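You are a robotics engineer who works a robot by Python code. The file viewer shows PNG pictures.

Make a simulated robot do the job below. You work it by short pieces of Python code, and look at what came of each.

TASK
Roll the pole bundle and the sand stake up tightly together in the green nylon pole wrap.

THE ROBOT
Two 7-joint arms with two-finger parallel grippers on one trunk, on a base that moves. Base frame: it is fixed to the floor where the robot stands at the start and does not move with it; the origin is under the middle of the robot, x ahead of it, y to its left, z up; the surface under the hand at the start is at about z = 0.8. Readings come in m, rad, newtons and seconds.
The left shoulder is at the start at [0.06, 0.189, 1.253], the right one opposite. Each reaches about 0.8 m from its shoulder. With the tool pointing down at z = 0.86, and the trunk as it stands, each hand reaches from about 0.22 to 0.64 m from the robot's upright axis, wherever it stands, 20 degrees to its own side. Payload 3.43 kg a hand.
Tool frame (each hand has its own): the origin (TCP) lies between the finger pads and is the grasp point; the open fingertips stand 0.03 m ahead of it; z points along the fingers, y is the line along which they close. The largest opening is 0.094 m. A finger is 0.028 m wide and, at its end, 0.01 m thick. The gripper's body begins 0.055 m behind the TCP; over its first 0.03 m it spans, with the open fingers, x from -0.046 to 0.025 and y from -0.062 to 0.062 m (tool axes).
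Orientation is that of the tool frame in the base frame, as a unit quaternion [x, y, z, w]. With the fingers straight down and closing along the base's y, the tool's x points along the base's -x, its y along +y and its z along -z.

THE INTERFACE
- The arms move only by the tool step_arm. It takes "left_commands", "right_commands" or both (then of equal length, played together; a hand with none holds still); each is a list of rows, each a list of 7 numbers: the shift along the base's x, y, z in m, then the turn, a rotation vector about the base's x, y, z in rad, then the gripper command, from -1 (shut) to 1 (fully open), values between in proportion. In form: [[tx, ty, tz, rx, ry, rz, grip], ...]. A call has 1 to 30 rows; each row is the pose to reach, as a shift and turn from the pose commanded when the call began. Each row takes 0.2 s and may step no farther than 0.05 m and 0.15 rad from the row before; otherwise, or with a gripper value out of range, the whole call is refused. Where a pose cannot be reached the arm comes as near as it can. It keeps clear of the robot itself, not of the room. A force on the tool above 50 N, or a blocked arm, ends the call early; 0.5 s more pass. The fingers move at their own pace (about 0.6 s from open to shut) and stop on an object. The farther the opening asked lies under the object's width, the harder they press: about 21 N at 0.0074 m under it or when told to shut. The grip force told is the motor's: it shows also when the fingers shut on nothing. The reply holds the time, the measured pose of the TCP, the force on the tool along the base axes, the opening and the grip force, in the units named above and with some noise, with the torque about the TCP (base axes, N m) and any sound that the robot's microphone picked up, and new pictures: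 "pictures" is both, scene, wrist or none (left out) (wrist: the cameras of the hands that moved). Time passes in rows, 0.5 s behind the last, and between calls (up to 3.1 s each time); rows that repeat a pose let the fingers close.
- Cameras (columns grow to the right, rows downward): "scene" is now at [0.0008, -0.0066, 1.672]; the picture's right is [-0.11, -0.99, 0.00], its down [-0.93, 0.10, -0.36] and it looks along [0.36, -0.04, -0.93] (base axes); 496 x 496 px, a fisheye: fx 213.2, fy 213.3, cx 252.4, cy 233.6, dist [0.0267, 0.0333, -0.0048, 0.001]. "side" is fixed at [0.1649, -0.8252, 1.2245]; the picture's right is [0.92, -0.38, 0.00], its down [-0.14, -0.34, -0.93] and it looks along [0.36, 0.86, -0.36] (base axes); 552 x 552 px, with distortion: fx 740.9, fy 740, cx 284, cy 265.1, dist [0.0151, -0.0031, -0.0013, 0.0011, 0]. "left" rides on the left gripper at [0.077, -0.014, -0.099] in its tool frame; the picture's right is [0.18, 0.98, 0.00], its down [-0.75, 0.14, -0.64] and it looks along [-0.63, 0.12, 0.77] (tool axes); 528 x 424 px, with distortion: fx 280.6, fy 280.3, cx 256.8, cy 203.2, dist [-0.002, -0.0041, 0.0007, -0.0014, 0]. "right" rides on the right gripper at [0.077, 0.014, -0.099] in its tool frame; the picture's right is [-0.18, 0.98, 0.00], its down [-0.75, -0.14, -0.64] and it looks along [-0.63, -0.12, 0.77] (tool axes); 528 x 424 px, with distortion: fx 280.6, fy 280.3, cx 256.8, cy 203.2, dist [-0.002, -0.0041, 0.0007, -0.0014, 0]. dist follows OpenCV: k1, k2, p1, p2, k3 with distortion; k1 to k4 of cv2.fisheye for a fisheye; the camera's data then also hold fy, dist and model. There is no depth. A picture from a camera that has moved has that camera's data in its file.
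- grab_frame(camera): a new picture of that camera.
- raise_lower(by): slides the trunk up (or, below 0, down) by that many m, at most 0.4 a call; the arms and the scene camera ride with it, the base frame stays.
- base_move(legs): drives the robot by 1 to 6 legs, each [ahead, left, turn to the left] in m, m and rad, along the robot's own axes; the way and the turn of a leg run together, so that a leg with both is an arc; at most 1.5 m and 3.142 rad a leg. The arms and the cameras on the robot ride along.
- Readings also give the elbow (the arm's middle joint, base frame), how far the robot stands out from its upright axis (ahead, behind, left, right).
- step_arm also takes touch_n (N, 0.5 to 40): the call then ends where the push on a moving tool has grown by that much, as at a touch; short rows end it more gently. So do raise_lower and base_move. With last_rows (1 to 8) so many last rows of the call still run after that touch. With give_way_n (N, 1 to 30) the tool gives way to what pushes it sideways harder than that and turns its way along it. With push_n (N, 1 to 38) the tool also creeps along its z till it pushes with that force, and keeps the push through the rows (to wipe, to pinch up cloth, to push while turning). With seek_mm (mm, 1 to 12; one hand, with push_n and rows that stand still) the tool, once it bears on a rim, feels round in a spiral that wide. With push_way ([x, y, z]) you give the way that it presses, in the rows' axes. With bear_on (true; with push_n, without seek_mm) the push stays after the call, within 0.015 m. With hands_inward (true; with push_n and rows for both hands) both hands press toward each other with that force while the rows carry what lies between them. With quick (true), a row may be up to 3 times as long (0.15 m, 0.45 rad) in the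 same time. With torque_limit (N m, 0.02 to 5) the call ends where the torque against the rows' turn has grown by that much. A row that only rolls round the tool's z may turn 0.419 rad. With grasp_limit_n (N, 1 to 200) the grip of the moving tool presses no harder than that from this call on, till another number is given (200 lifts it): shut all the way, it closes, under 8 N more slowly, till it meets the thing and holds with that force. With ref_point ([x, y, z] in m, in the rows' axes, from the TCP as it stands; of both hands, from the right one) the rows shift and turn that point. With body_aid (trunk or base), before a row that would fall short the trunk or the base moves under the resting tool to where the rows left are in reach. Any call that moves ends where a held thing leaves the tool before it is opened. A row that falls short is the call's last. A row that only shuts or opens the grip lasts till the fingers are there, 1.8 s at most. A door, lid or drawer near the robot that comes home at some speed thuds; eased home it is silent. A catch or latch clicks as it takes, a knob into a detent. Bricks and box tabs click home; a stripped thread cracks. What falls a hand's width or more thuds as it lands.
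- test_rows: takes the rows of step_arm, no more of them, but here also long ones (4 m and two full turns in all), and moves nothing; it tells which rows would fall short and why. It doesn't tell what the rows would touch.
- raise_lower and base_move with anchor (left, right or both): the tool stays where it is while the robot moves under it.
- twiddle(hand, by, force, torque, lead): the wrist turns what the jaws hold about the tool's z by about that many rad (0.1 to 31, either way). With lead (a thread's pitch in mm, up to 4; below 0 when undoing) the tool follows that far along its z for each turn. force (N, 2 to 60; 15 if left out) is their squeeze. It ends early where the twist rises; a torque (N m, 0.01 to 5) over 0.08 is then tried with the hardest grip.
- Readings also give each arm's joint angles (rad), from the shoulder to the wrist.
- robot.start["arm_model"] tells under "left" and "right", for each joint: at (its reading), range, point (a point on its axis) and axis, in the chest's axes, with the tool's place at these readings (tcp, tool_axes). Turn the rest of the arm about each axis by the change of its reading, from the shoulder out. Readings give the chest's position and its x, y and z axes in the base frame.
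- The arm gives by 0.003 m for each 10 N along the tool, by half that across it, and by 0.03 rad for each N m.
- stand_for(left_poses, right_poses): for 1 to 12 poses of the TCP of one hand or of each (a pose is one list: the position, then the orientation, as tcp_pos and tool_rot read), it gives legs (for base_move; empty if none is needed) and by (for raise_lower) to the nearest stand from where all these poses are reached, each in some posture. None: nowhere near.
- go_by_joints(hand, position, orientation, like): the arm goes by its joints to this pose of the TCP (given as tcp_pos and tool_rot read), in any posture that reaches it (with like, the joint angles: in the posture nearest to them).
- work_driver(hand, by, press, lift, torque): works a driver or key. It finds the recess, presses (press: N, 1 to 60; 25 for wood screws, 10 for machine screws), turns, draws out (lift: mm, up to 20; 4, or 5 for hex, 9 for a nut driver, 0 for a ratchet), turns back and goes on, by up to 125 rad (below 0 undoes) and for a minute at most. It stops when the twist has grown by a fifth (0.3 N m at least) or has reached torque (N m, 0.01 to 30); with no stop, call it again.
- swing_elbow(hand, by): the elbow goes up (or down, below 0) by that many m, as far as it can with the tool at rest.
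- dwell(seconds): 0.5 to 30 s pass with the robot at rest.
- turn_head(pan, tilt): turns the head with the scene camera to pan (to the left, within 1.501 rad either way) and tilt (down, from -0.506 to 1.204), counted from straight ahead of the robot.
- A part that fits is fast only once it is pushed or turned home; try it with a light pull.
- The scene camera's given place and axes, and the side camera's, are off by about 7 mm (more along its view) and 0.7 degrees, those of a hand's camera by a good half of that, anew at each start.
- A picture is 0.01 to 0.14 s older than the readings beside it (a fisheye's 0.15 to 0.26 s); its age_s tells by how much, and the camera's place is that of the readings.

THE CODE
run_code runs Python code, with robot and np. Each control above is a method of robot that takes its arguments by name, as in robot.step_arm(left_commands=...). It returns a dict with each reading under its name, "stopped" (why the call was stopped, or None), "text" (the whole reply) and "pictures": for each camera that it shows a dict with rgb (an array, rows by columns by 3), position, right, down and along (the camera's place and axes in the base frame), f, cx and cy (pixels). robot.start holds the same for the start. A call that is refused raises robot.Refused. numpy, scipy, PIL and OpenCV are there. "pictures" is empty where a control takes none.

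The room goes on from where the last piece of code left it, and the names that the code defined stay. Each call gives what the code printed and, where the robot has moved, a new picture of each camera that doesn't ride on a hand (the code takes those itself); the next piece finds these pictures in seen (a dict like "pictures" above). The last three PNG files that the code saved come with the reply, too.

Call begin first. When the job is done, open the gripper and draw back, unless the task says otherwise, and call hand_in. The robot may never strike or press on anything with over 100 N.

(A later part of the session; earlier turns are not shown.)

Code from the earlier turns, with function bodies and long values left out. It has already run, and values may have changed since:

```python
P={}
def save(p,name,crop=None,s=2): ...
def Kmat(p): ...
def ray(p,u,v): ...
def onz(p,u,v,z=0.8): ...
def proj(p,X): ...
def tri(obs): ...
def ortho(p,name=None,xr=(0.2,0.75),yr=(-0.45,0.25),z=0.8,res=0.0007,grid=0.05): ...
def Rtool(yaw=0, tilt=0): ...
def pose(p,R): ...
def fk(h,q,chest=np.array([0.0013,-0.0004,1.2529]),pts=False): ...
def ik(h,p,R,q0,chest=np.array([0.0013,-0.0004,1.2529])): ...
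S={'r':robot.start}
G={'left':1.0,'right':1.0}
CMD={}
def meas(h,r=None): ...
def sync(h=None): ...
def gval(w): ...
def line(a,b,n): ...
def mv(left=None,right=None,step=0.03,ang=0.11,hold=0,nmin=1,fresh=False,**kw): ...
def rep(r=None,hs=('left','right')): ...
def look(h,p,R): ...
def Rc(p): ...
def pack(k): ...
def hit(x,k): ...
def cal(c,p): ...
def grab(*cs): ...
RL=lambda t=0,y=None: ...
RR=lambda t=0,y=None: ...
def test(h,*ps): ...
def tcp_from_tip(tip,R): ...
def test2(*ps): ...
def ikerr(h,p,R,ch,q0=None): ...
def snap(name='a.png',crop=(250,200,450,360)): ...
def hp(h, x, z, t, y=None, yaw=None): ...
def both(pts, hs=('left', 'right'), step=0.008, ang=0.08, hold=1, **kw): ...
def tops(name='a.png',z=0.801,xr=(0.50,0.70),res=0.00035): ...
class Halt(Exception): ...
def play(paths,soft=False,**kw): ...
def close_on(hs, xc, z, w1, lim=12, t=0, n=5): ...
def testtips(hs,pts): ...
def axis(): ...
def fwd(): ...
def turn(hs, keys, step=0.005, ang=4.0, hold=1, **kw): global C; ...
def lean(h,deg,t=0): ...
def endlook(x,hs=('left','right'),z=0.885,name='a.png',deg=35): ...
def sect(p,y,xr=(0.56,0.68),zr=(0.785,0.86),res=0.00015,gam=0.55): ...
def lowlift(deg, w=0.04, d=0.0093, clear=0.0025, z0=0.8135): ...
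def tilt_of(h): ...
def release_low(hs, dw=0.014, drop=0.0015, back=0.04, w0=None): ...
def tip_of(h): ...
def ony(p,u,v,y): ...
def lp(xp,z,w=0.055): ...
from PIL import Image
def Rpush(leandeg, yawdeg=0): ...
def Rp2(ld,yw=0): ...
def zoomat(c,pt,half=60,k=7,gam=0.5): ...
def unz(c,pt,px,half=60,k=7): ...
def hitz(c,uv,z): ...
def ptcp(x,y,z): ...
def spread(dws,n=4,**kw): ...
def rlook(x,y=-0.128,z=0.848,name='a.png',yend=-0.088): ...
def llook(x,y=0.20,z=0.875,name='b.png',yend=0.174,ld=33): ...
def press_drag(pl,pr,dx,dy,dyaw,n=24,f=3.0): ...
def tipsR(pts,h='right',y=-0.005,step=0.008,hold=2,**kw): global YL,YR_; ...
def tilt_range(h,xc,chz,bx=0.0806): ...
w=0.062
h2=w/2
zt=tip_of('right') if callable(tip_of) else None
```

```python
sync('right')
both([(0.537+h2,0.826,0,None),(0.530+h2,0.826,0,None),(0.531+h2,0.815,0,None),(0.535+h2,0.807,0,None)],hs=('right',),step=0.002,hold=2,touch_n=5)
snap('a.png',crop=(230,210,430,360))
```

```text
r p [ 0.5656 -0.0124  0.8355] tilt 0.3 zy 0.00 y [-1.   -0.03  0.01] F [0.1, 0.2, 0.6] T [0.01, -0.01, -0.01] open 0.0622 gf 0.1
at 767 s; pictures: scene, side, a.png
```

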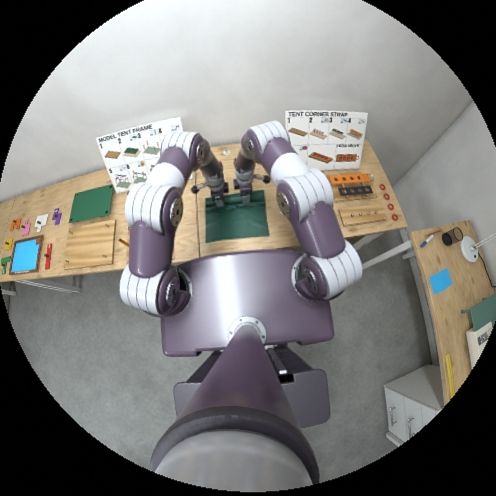

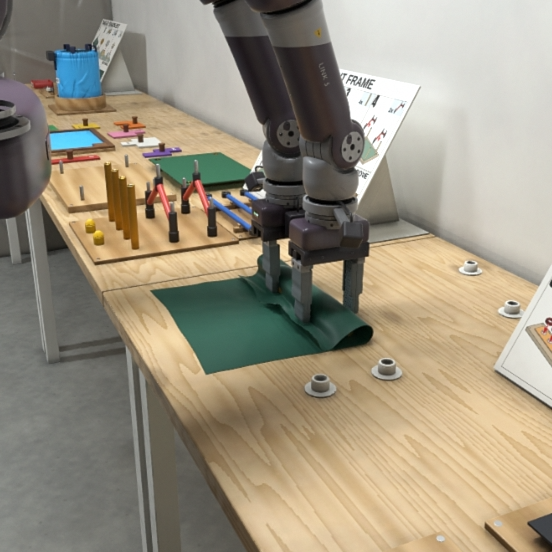

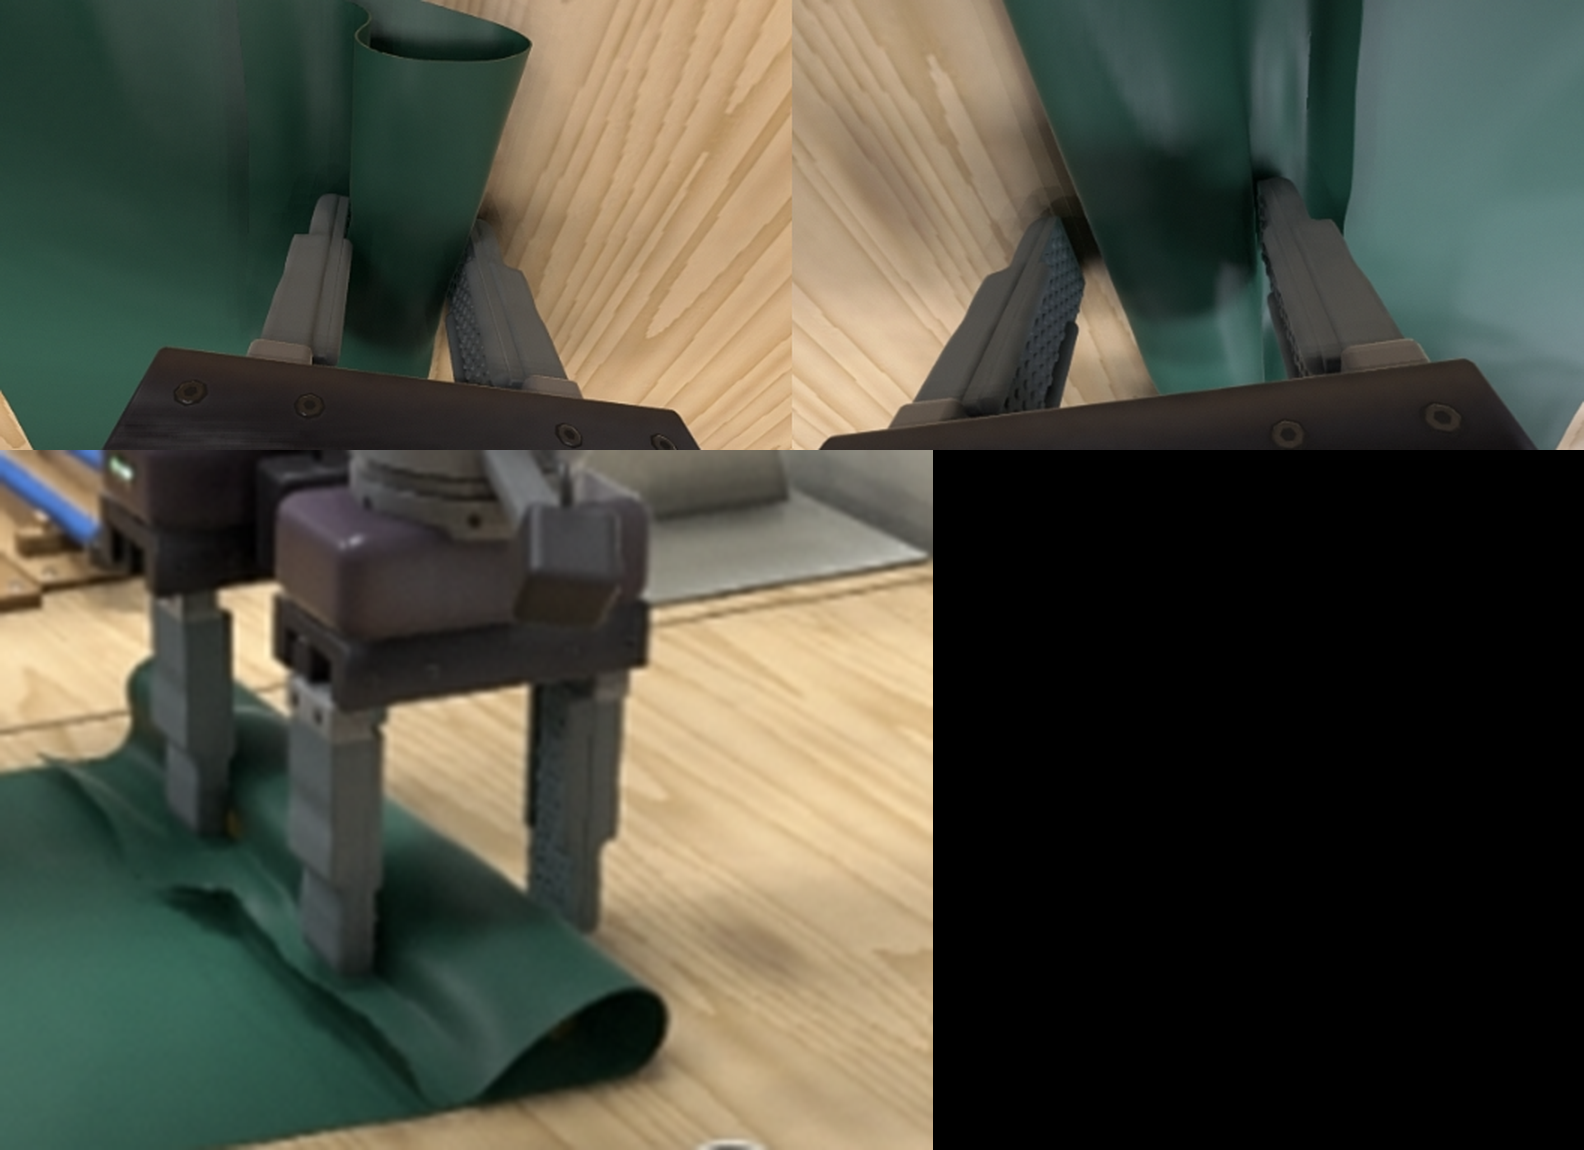

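```python
close_on(('right',),0.5580,0.8055,0.044,lim=14)
play({h:[(CMD[h][0],CMD[h][1],G[h])]*3 for h in ('left','right')})
snap('a.png',crop=(230,210,430,360))
```

```text
!! ended early/off 0.0004
r p [ 0.5586 -0.0133  0.8353] tilt 0.4 zy 0.00 y [-1.   -0.02  0.01] F [0.7, -1.2, 0.2] T [0.01, 0.02, -0.01] open 0.029 gf 6.9
  t 769.2 ['stops so far: 1, the hardest at 60 N', 'stopped in row 7 (left hand): the force on the tool passed its limit at 60 N (the readings are from after the stop); the commanded pose is now the measured one']
Traceback (most recent call last):
  File "code109", line 1, in <module>
    close_on(('right',),0.5580,0.8055,0.044,lim=14)
    ~~~~~~~~^^^^^^^^^^^^^^^^^^^^^^^^^^^^^^^^^^^^^^^
  File "code38", line 11, in close_on
    return play(paths,grasp_limit_n=lim)
  File "code29", line 6, in play
    if not S['ok'] and not soft and not ('touch_n' in kw and r.get('stopped')): raise Halt('ended early')
                                                                                ^^^^^^^^^^^^^^^^^^^^^^^^^
Halt: ended early
at 770 s; hardest force stop 60 N; pictures: scene, side
```

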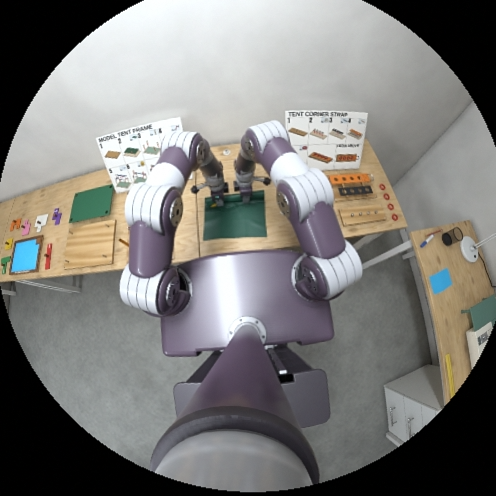

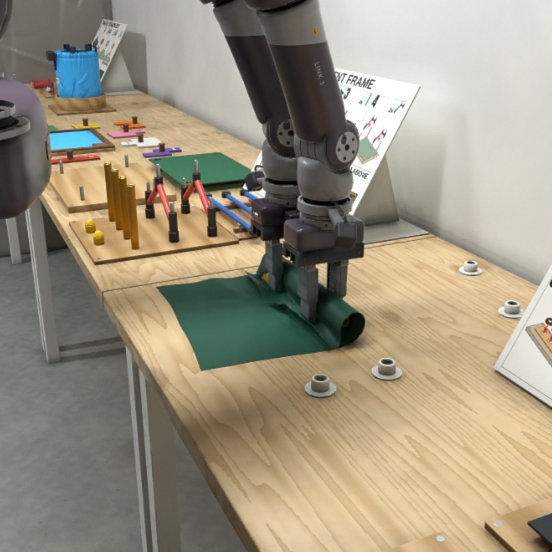

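```python
r=robot.dwell(seconds=0.5); S['r']=r; rep(r)
snap('a.png',crop=(230,210,430,360))
Image.fromarray(P['left']['rgb'][:260,130:400]).resize((1080,1040),Image.LANCZOS).save('b.png')
```

```text
l p [0.5548 0.101  0.8345] tilt -0.1 zy -0.00 y [1.   0.01 0.  ] F [0.0, 0.1, 0.8] T [0.01, -0.01, -0.03] open 0.0295 gf 12.4
r p [ 0.5585 -0.0132  0.8354] tilt 0.5 zy -0.00 y [-1.   -0.02  0.01] F [0.6, 0.6, 1.4] T [0.01, 0.02, -0.02] open 0.0286 gf 12.1
  t 770.2 ['stops so far: 1, the hardest at 60 N']
at 772 s; pictures: scene, side, a.png, b.png
```

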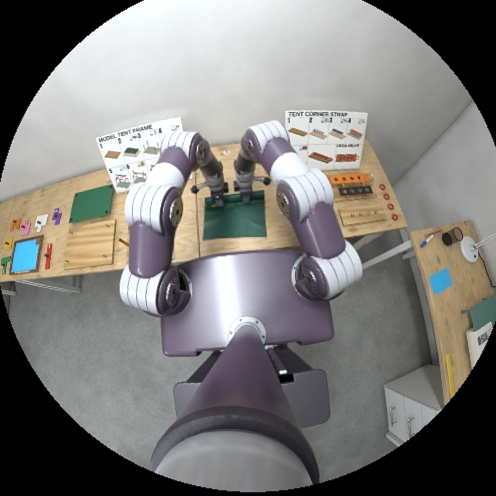

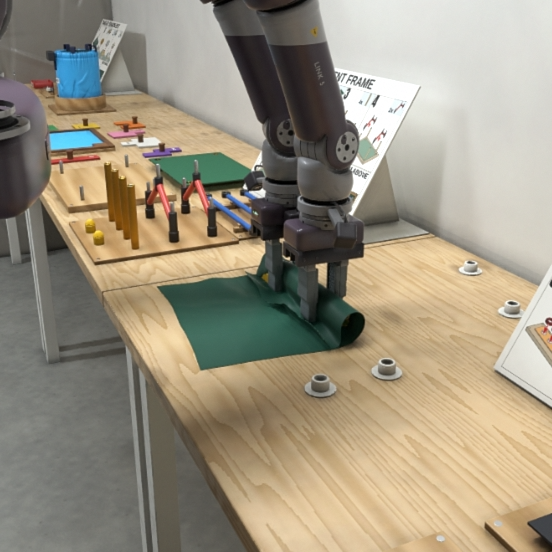

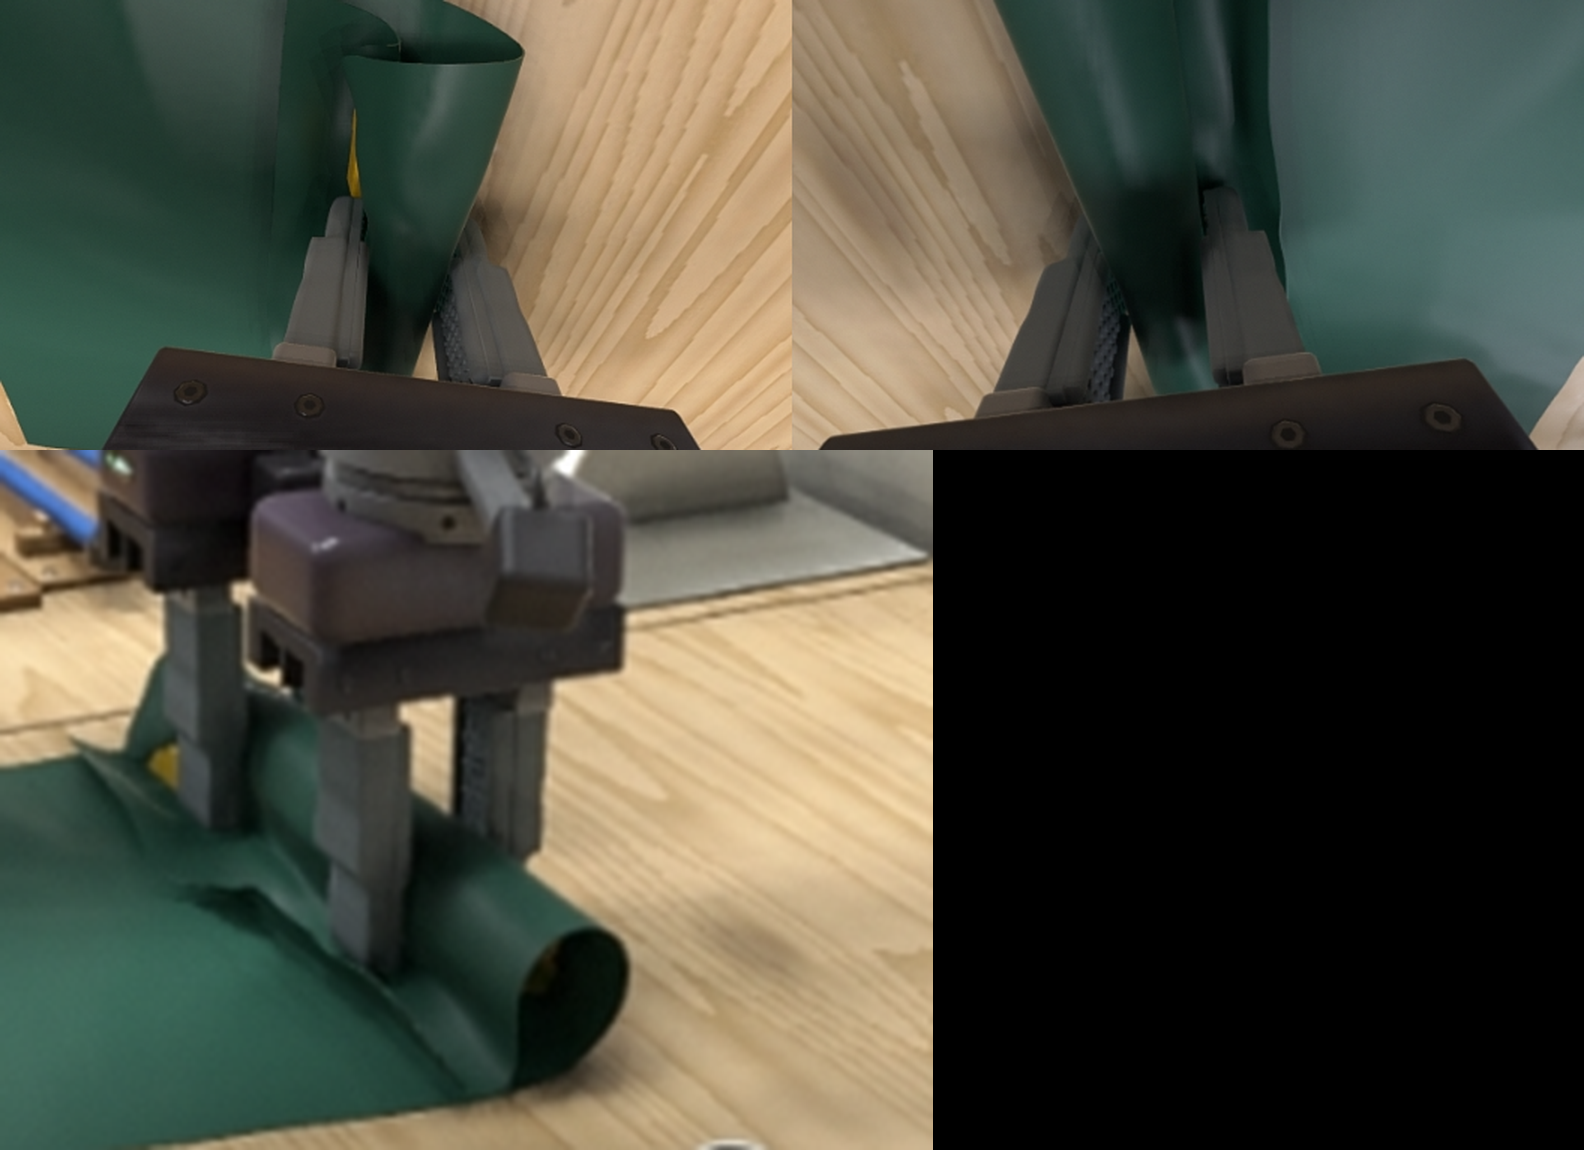

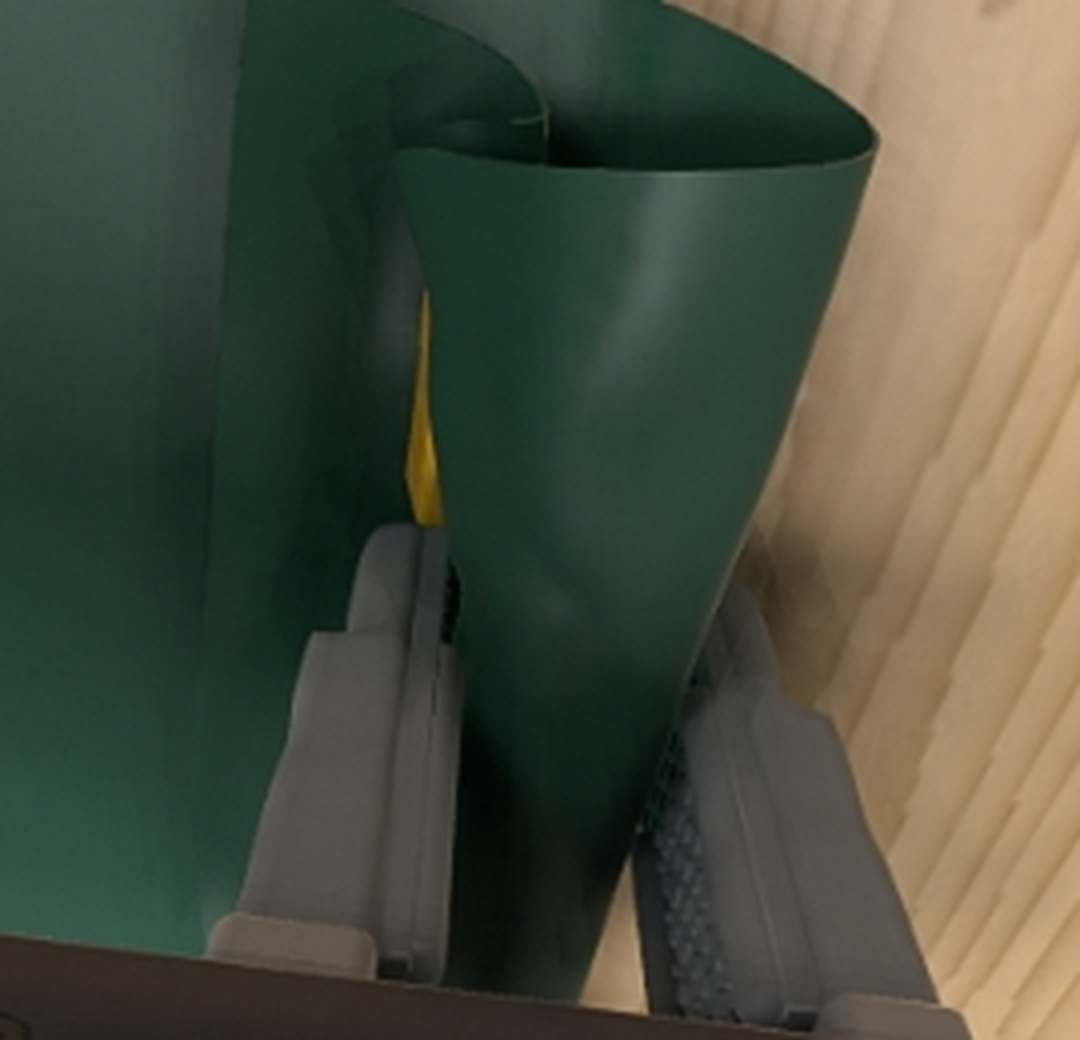

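```python
sync()
play({'left':[(CMD['left'][0],CMD['left'][1],gval(w)) for w in (0.031,0.031,0.035,0.035,0.039,0.043,0.047,0.051,0.055,0.055,0.055)]})
snap('a.png',crop=(230,210,430,360))
Image.fromarray(P['left']['rgb'][:260,130:400]).resize((1080,1040),Image.LANCZOS).save('b.png')
```

```text
l p [0.5546 0.1008 0.8342] tilt -0.2 zy -0.00 y [1.   0.01 0.  ] F [-0.1, -0.4, -0.5] T [0.0, 0.01, 0.01] open 0.0551 gf 0.0
  t 778.1 ['stops so far: 1, the hardest at 60 N']
at 779 s; pictures: scene, side, a.png, b.png
```

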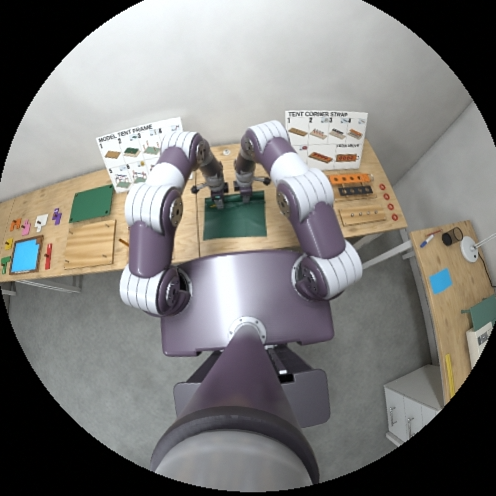

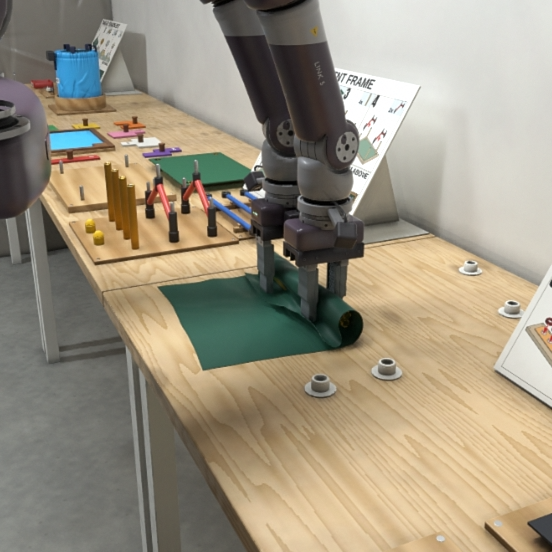

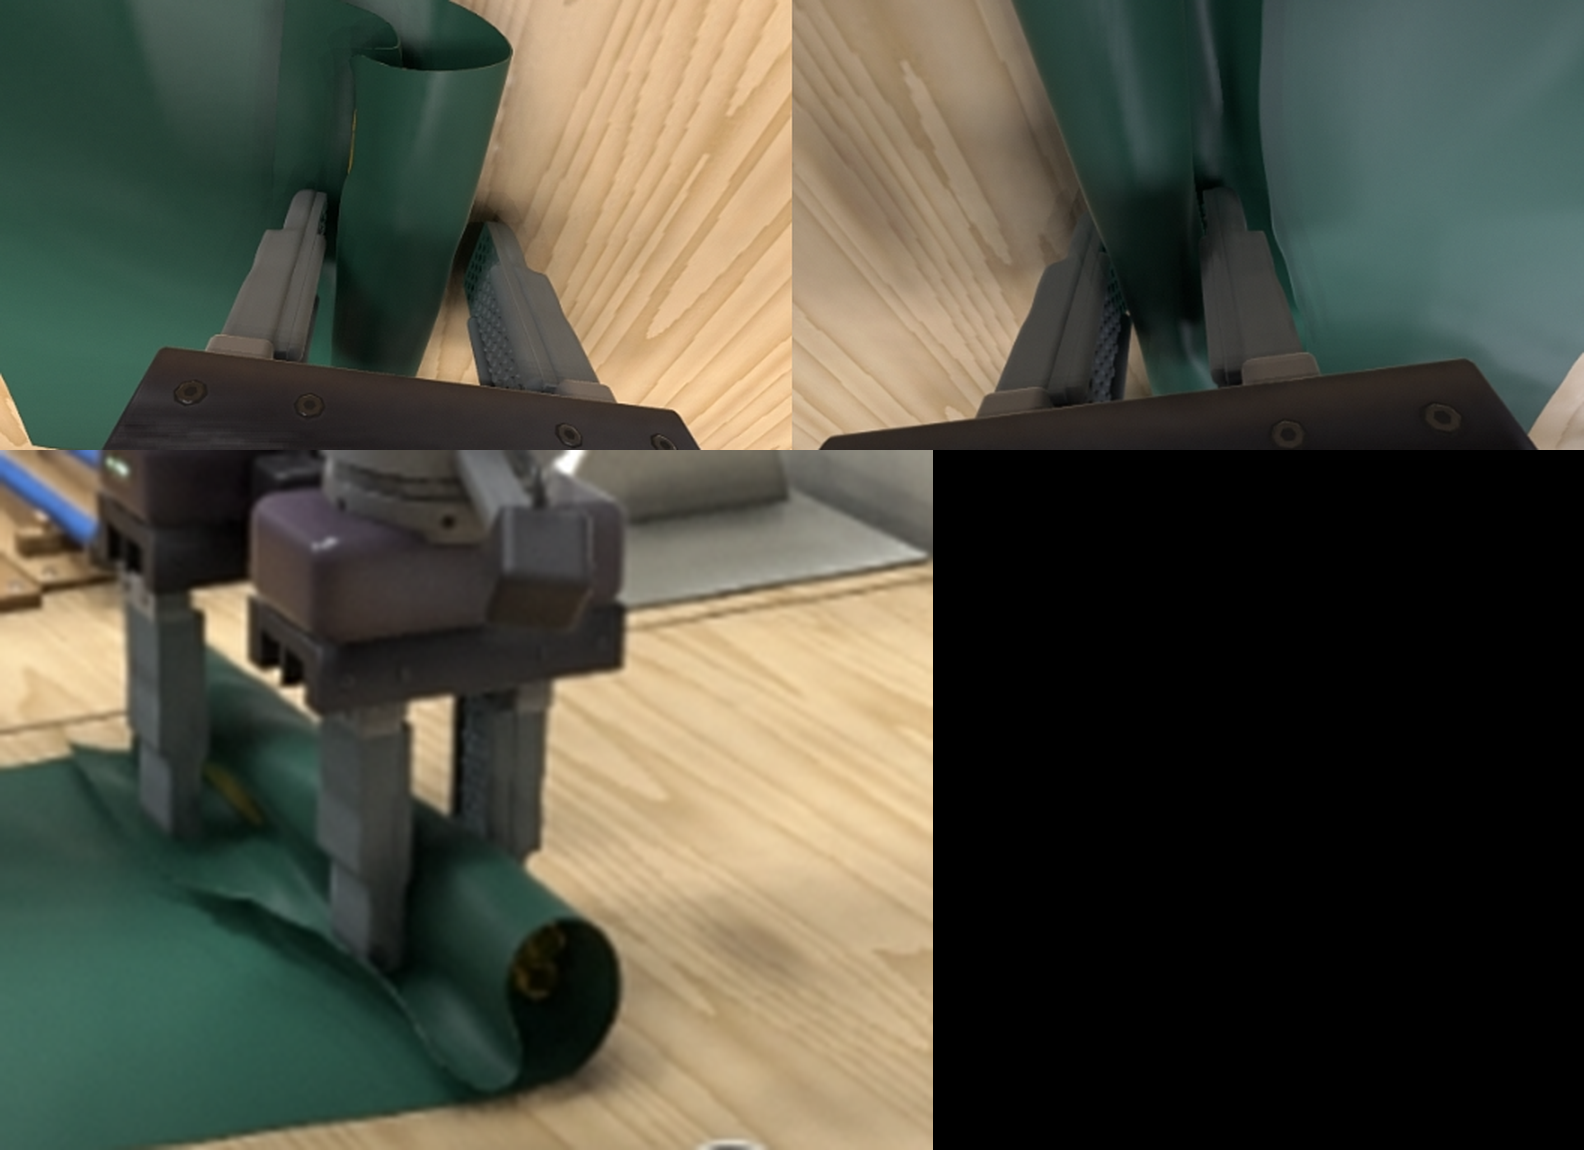

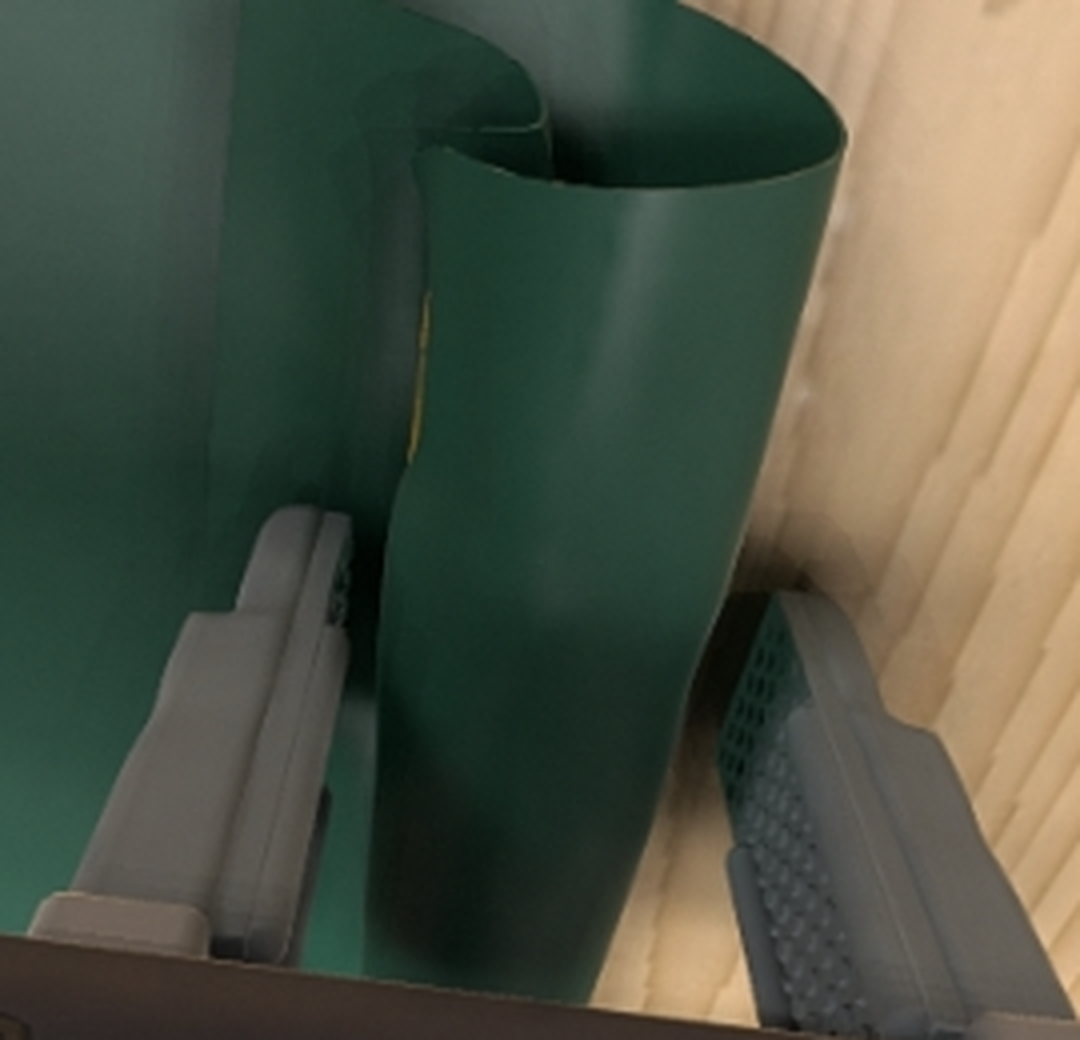

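```python
mv(left=(CMD['left'][0]+[0,0,0.065],None,None),step=0.008,verbose=False)
llook(0.585,name='b.png',yend=0.145)
Image.fromarray(zoomat('left',[0.555,0.15,0.82],half=70,k=7)).save('a.png')
grab('side'); Image.fromarray(zoomat('side',[0.555,0.03,0.82],half=75,k=7,gam=0.7)).save('c.png')
```

```text
at 791 s; pictures: scene, side, b.png, a.png, c.png
```

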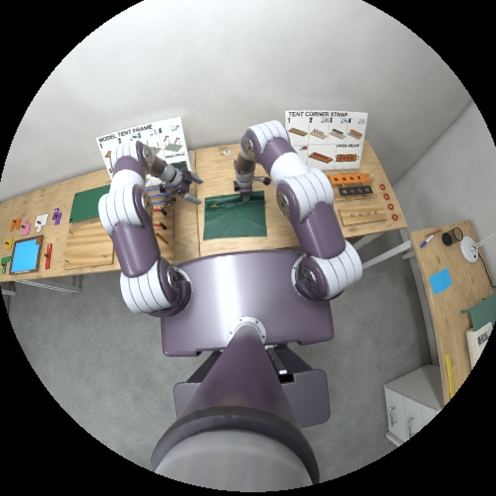

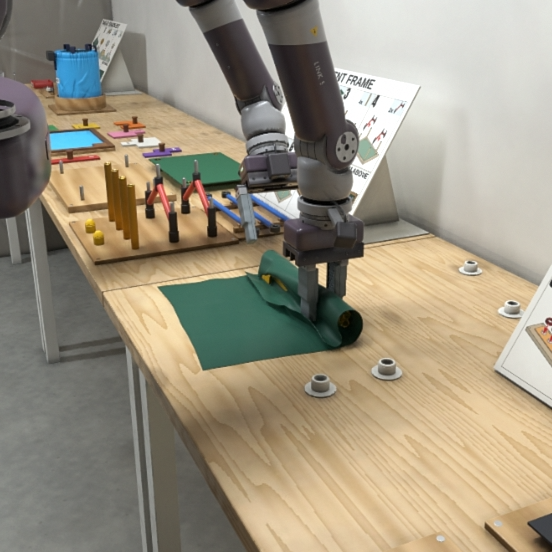

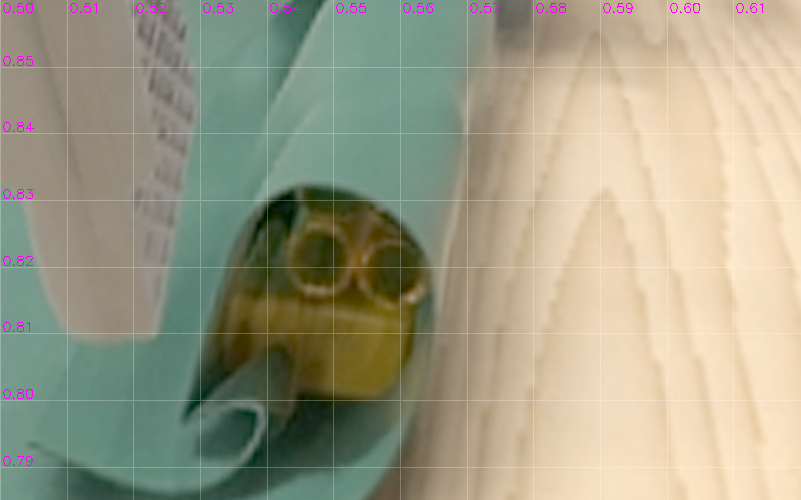

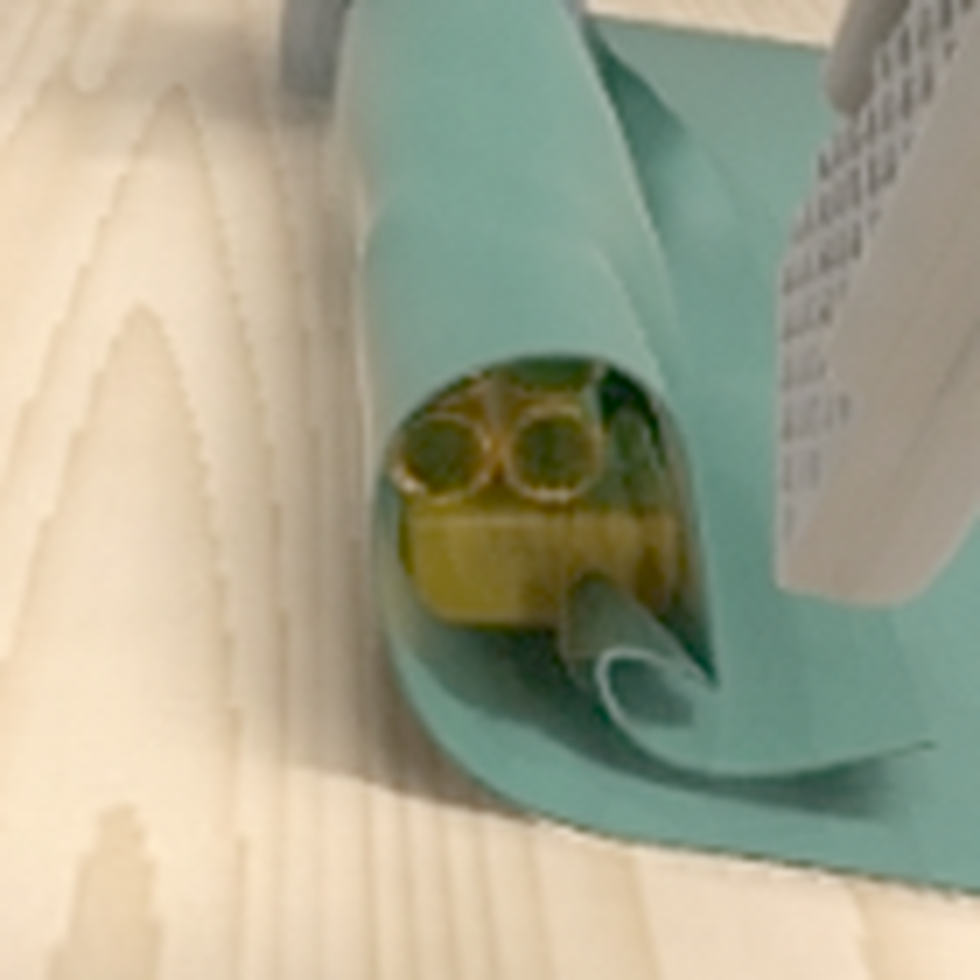

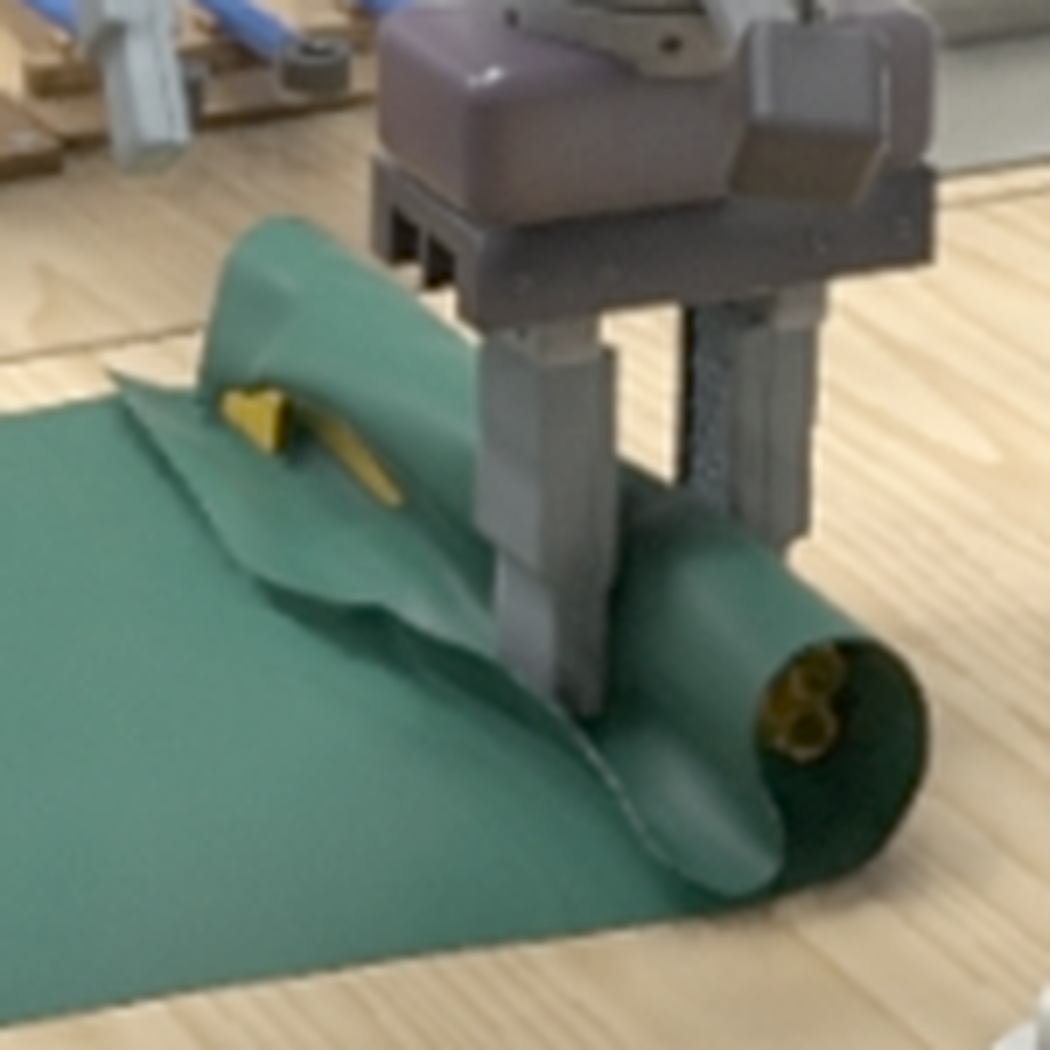

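```python
sync('right')
play({'right':[(CMD['right'][0],CMD['right'][1],gval(w)) for w in (0.030,0.030,0.034,0.034,0.038,0.042,0.046,0.050,0.054,0.054,0.054)]})
mv(right=(CMD['right'][0]+[0,0,0.06],None,None),step=0.006,hold=1,verbose=False)
mv(right=([0.53,-0.06,0.93],RR(),1),step=0.012,hold=2,verbose=False)
grab('left','right','side')
Image.fromarray(np.hstack([zoomat('left',[0.555,0.15,0.82],half=70,k=6),zoomat('side',[0.555,0.03,0.82],half=70,k=6,gam=0.7)])).save('a.png')
Image.fromarray(ortho(P['right'],xr=(0.47,0.61),yr=(-0.12,0.18),res=0.0002,grid=0.01,z=0.81)).save('b.png')
```

```text
r p [ 0.5584 -0.0128  0.8351] tilt 0.3 zy -0.00 y [-1.   -0.02  0.01] F [-0.2, 0.0, 0.6] T [0.01, -0.02, 0.02] open 0.0541 gf 0.0
  t 798.5 ['stops so far: 1, the hardest at 60 N']
at 803 s; pictures: scene, side, a.png, b.png
```

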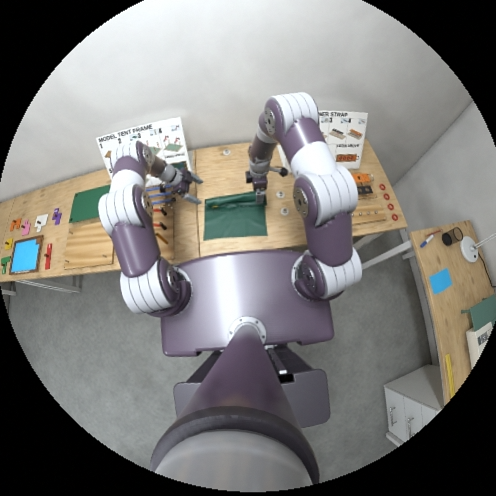

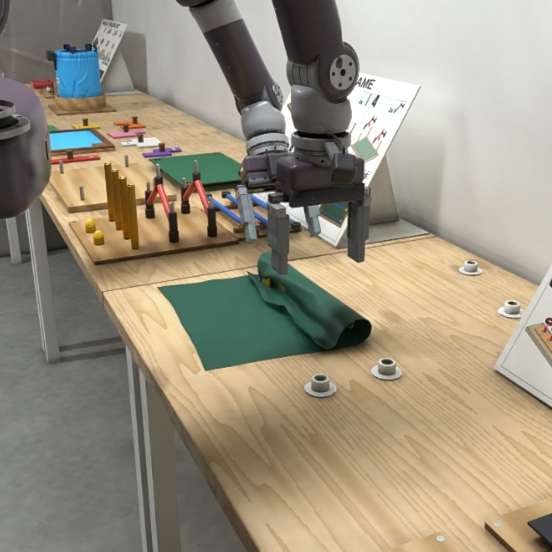

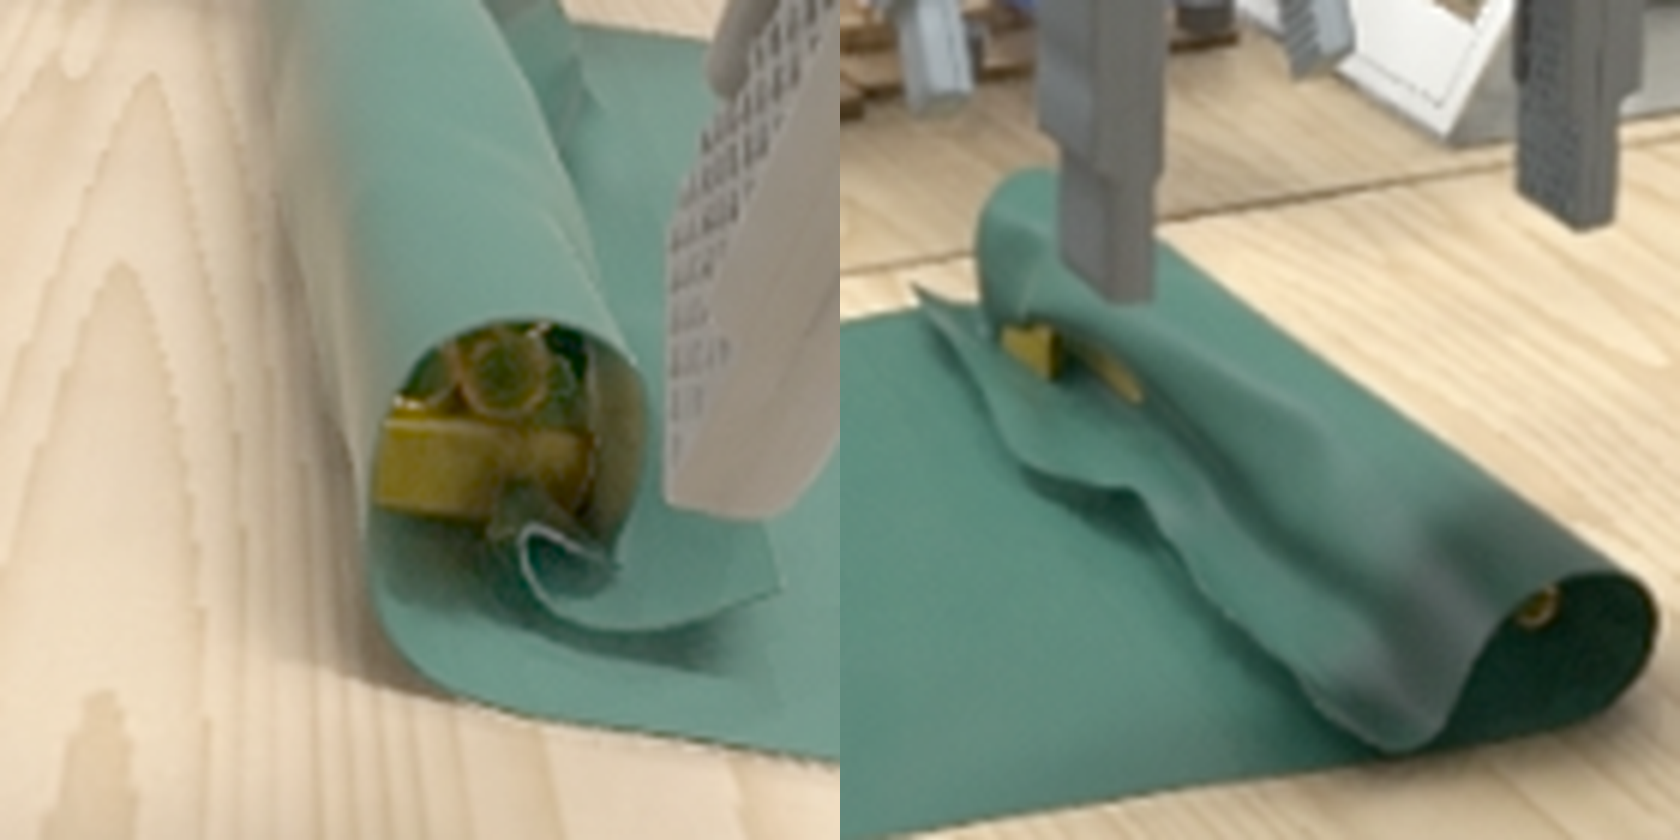

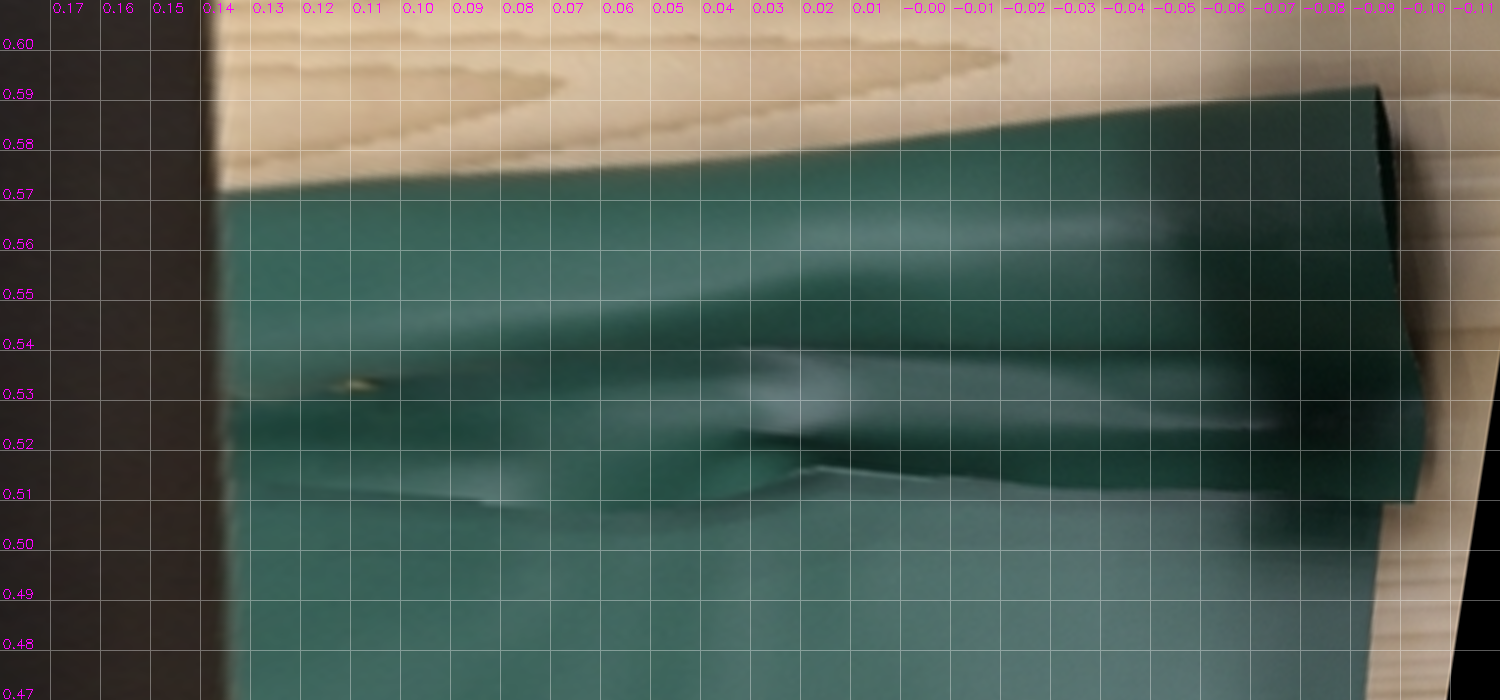

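```python
YAW=0.0
mv(right=([0.515,0.004,0.88],RR(),gval(0.022)),step=0.012,hold=1,verbose=False)
mv(right=([0.515,0.004,0.8375],RR(),None),step=0.005,hold=2)
snap('a.png',crop=(220,220,400,360))
play({'right':[(CMD['right'][0],CMD['right'][1],gval(w)) for w in (0.017,0.012,0.008,0.004,0,0,0,0)]},grasp_limit_n=14)
mv(right=([0.512,-0.004,0.862],RR(),None),step=0.003,hold=2)
snap('b.png',crop=(220,220,400,360))
```

```text
r p [0.5147 0.0034 0.8377] tilt -0.0 zy 0.00 y [-1. -0.  0.] F [-1.2, -1.0, -0.8] T [0.01, -0.01, 0.0] open 0.0218 gf 0.0
  t 807.9 ['stops so far: 1, the hardest at 60 N']
r p [0.515  0.0032 0.8382] tilt -0.2 zy 0.00 y [-1. -0. -0.] F [-0.4, -0.5, 0.3] T [-0.01, 0.02, -0.02] open 0.0017 gf 13.1
  t 810.4 ['stops so far: 1, the hardest at 60 N']
r p [ 0.5109 -0.0045  0.8624] tilt -0.2 zy 0.00 y [-1. -0. -0.] F [-0.1, -0.4, -0.7] T [0.0, 0.0, 0.02] open 0.0017 gf 13.0
  t 813.0 ['stops so far: 1, the hardest at 60 N']
at 813 s; pictures: scene, side, a.png, b.png
```

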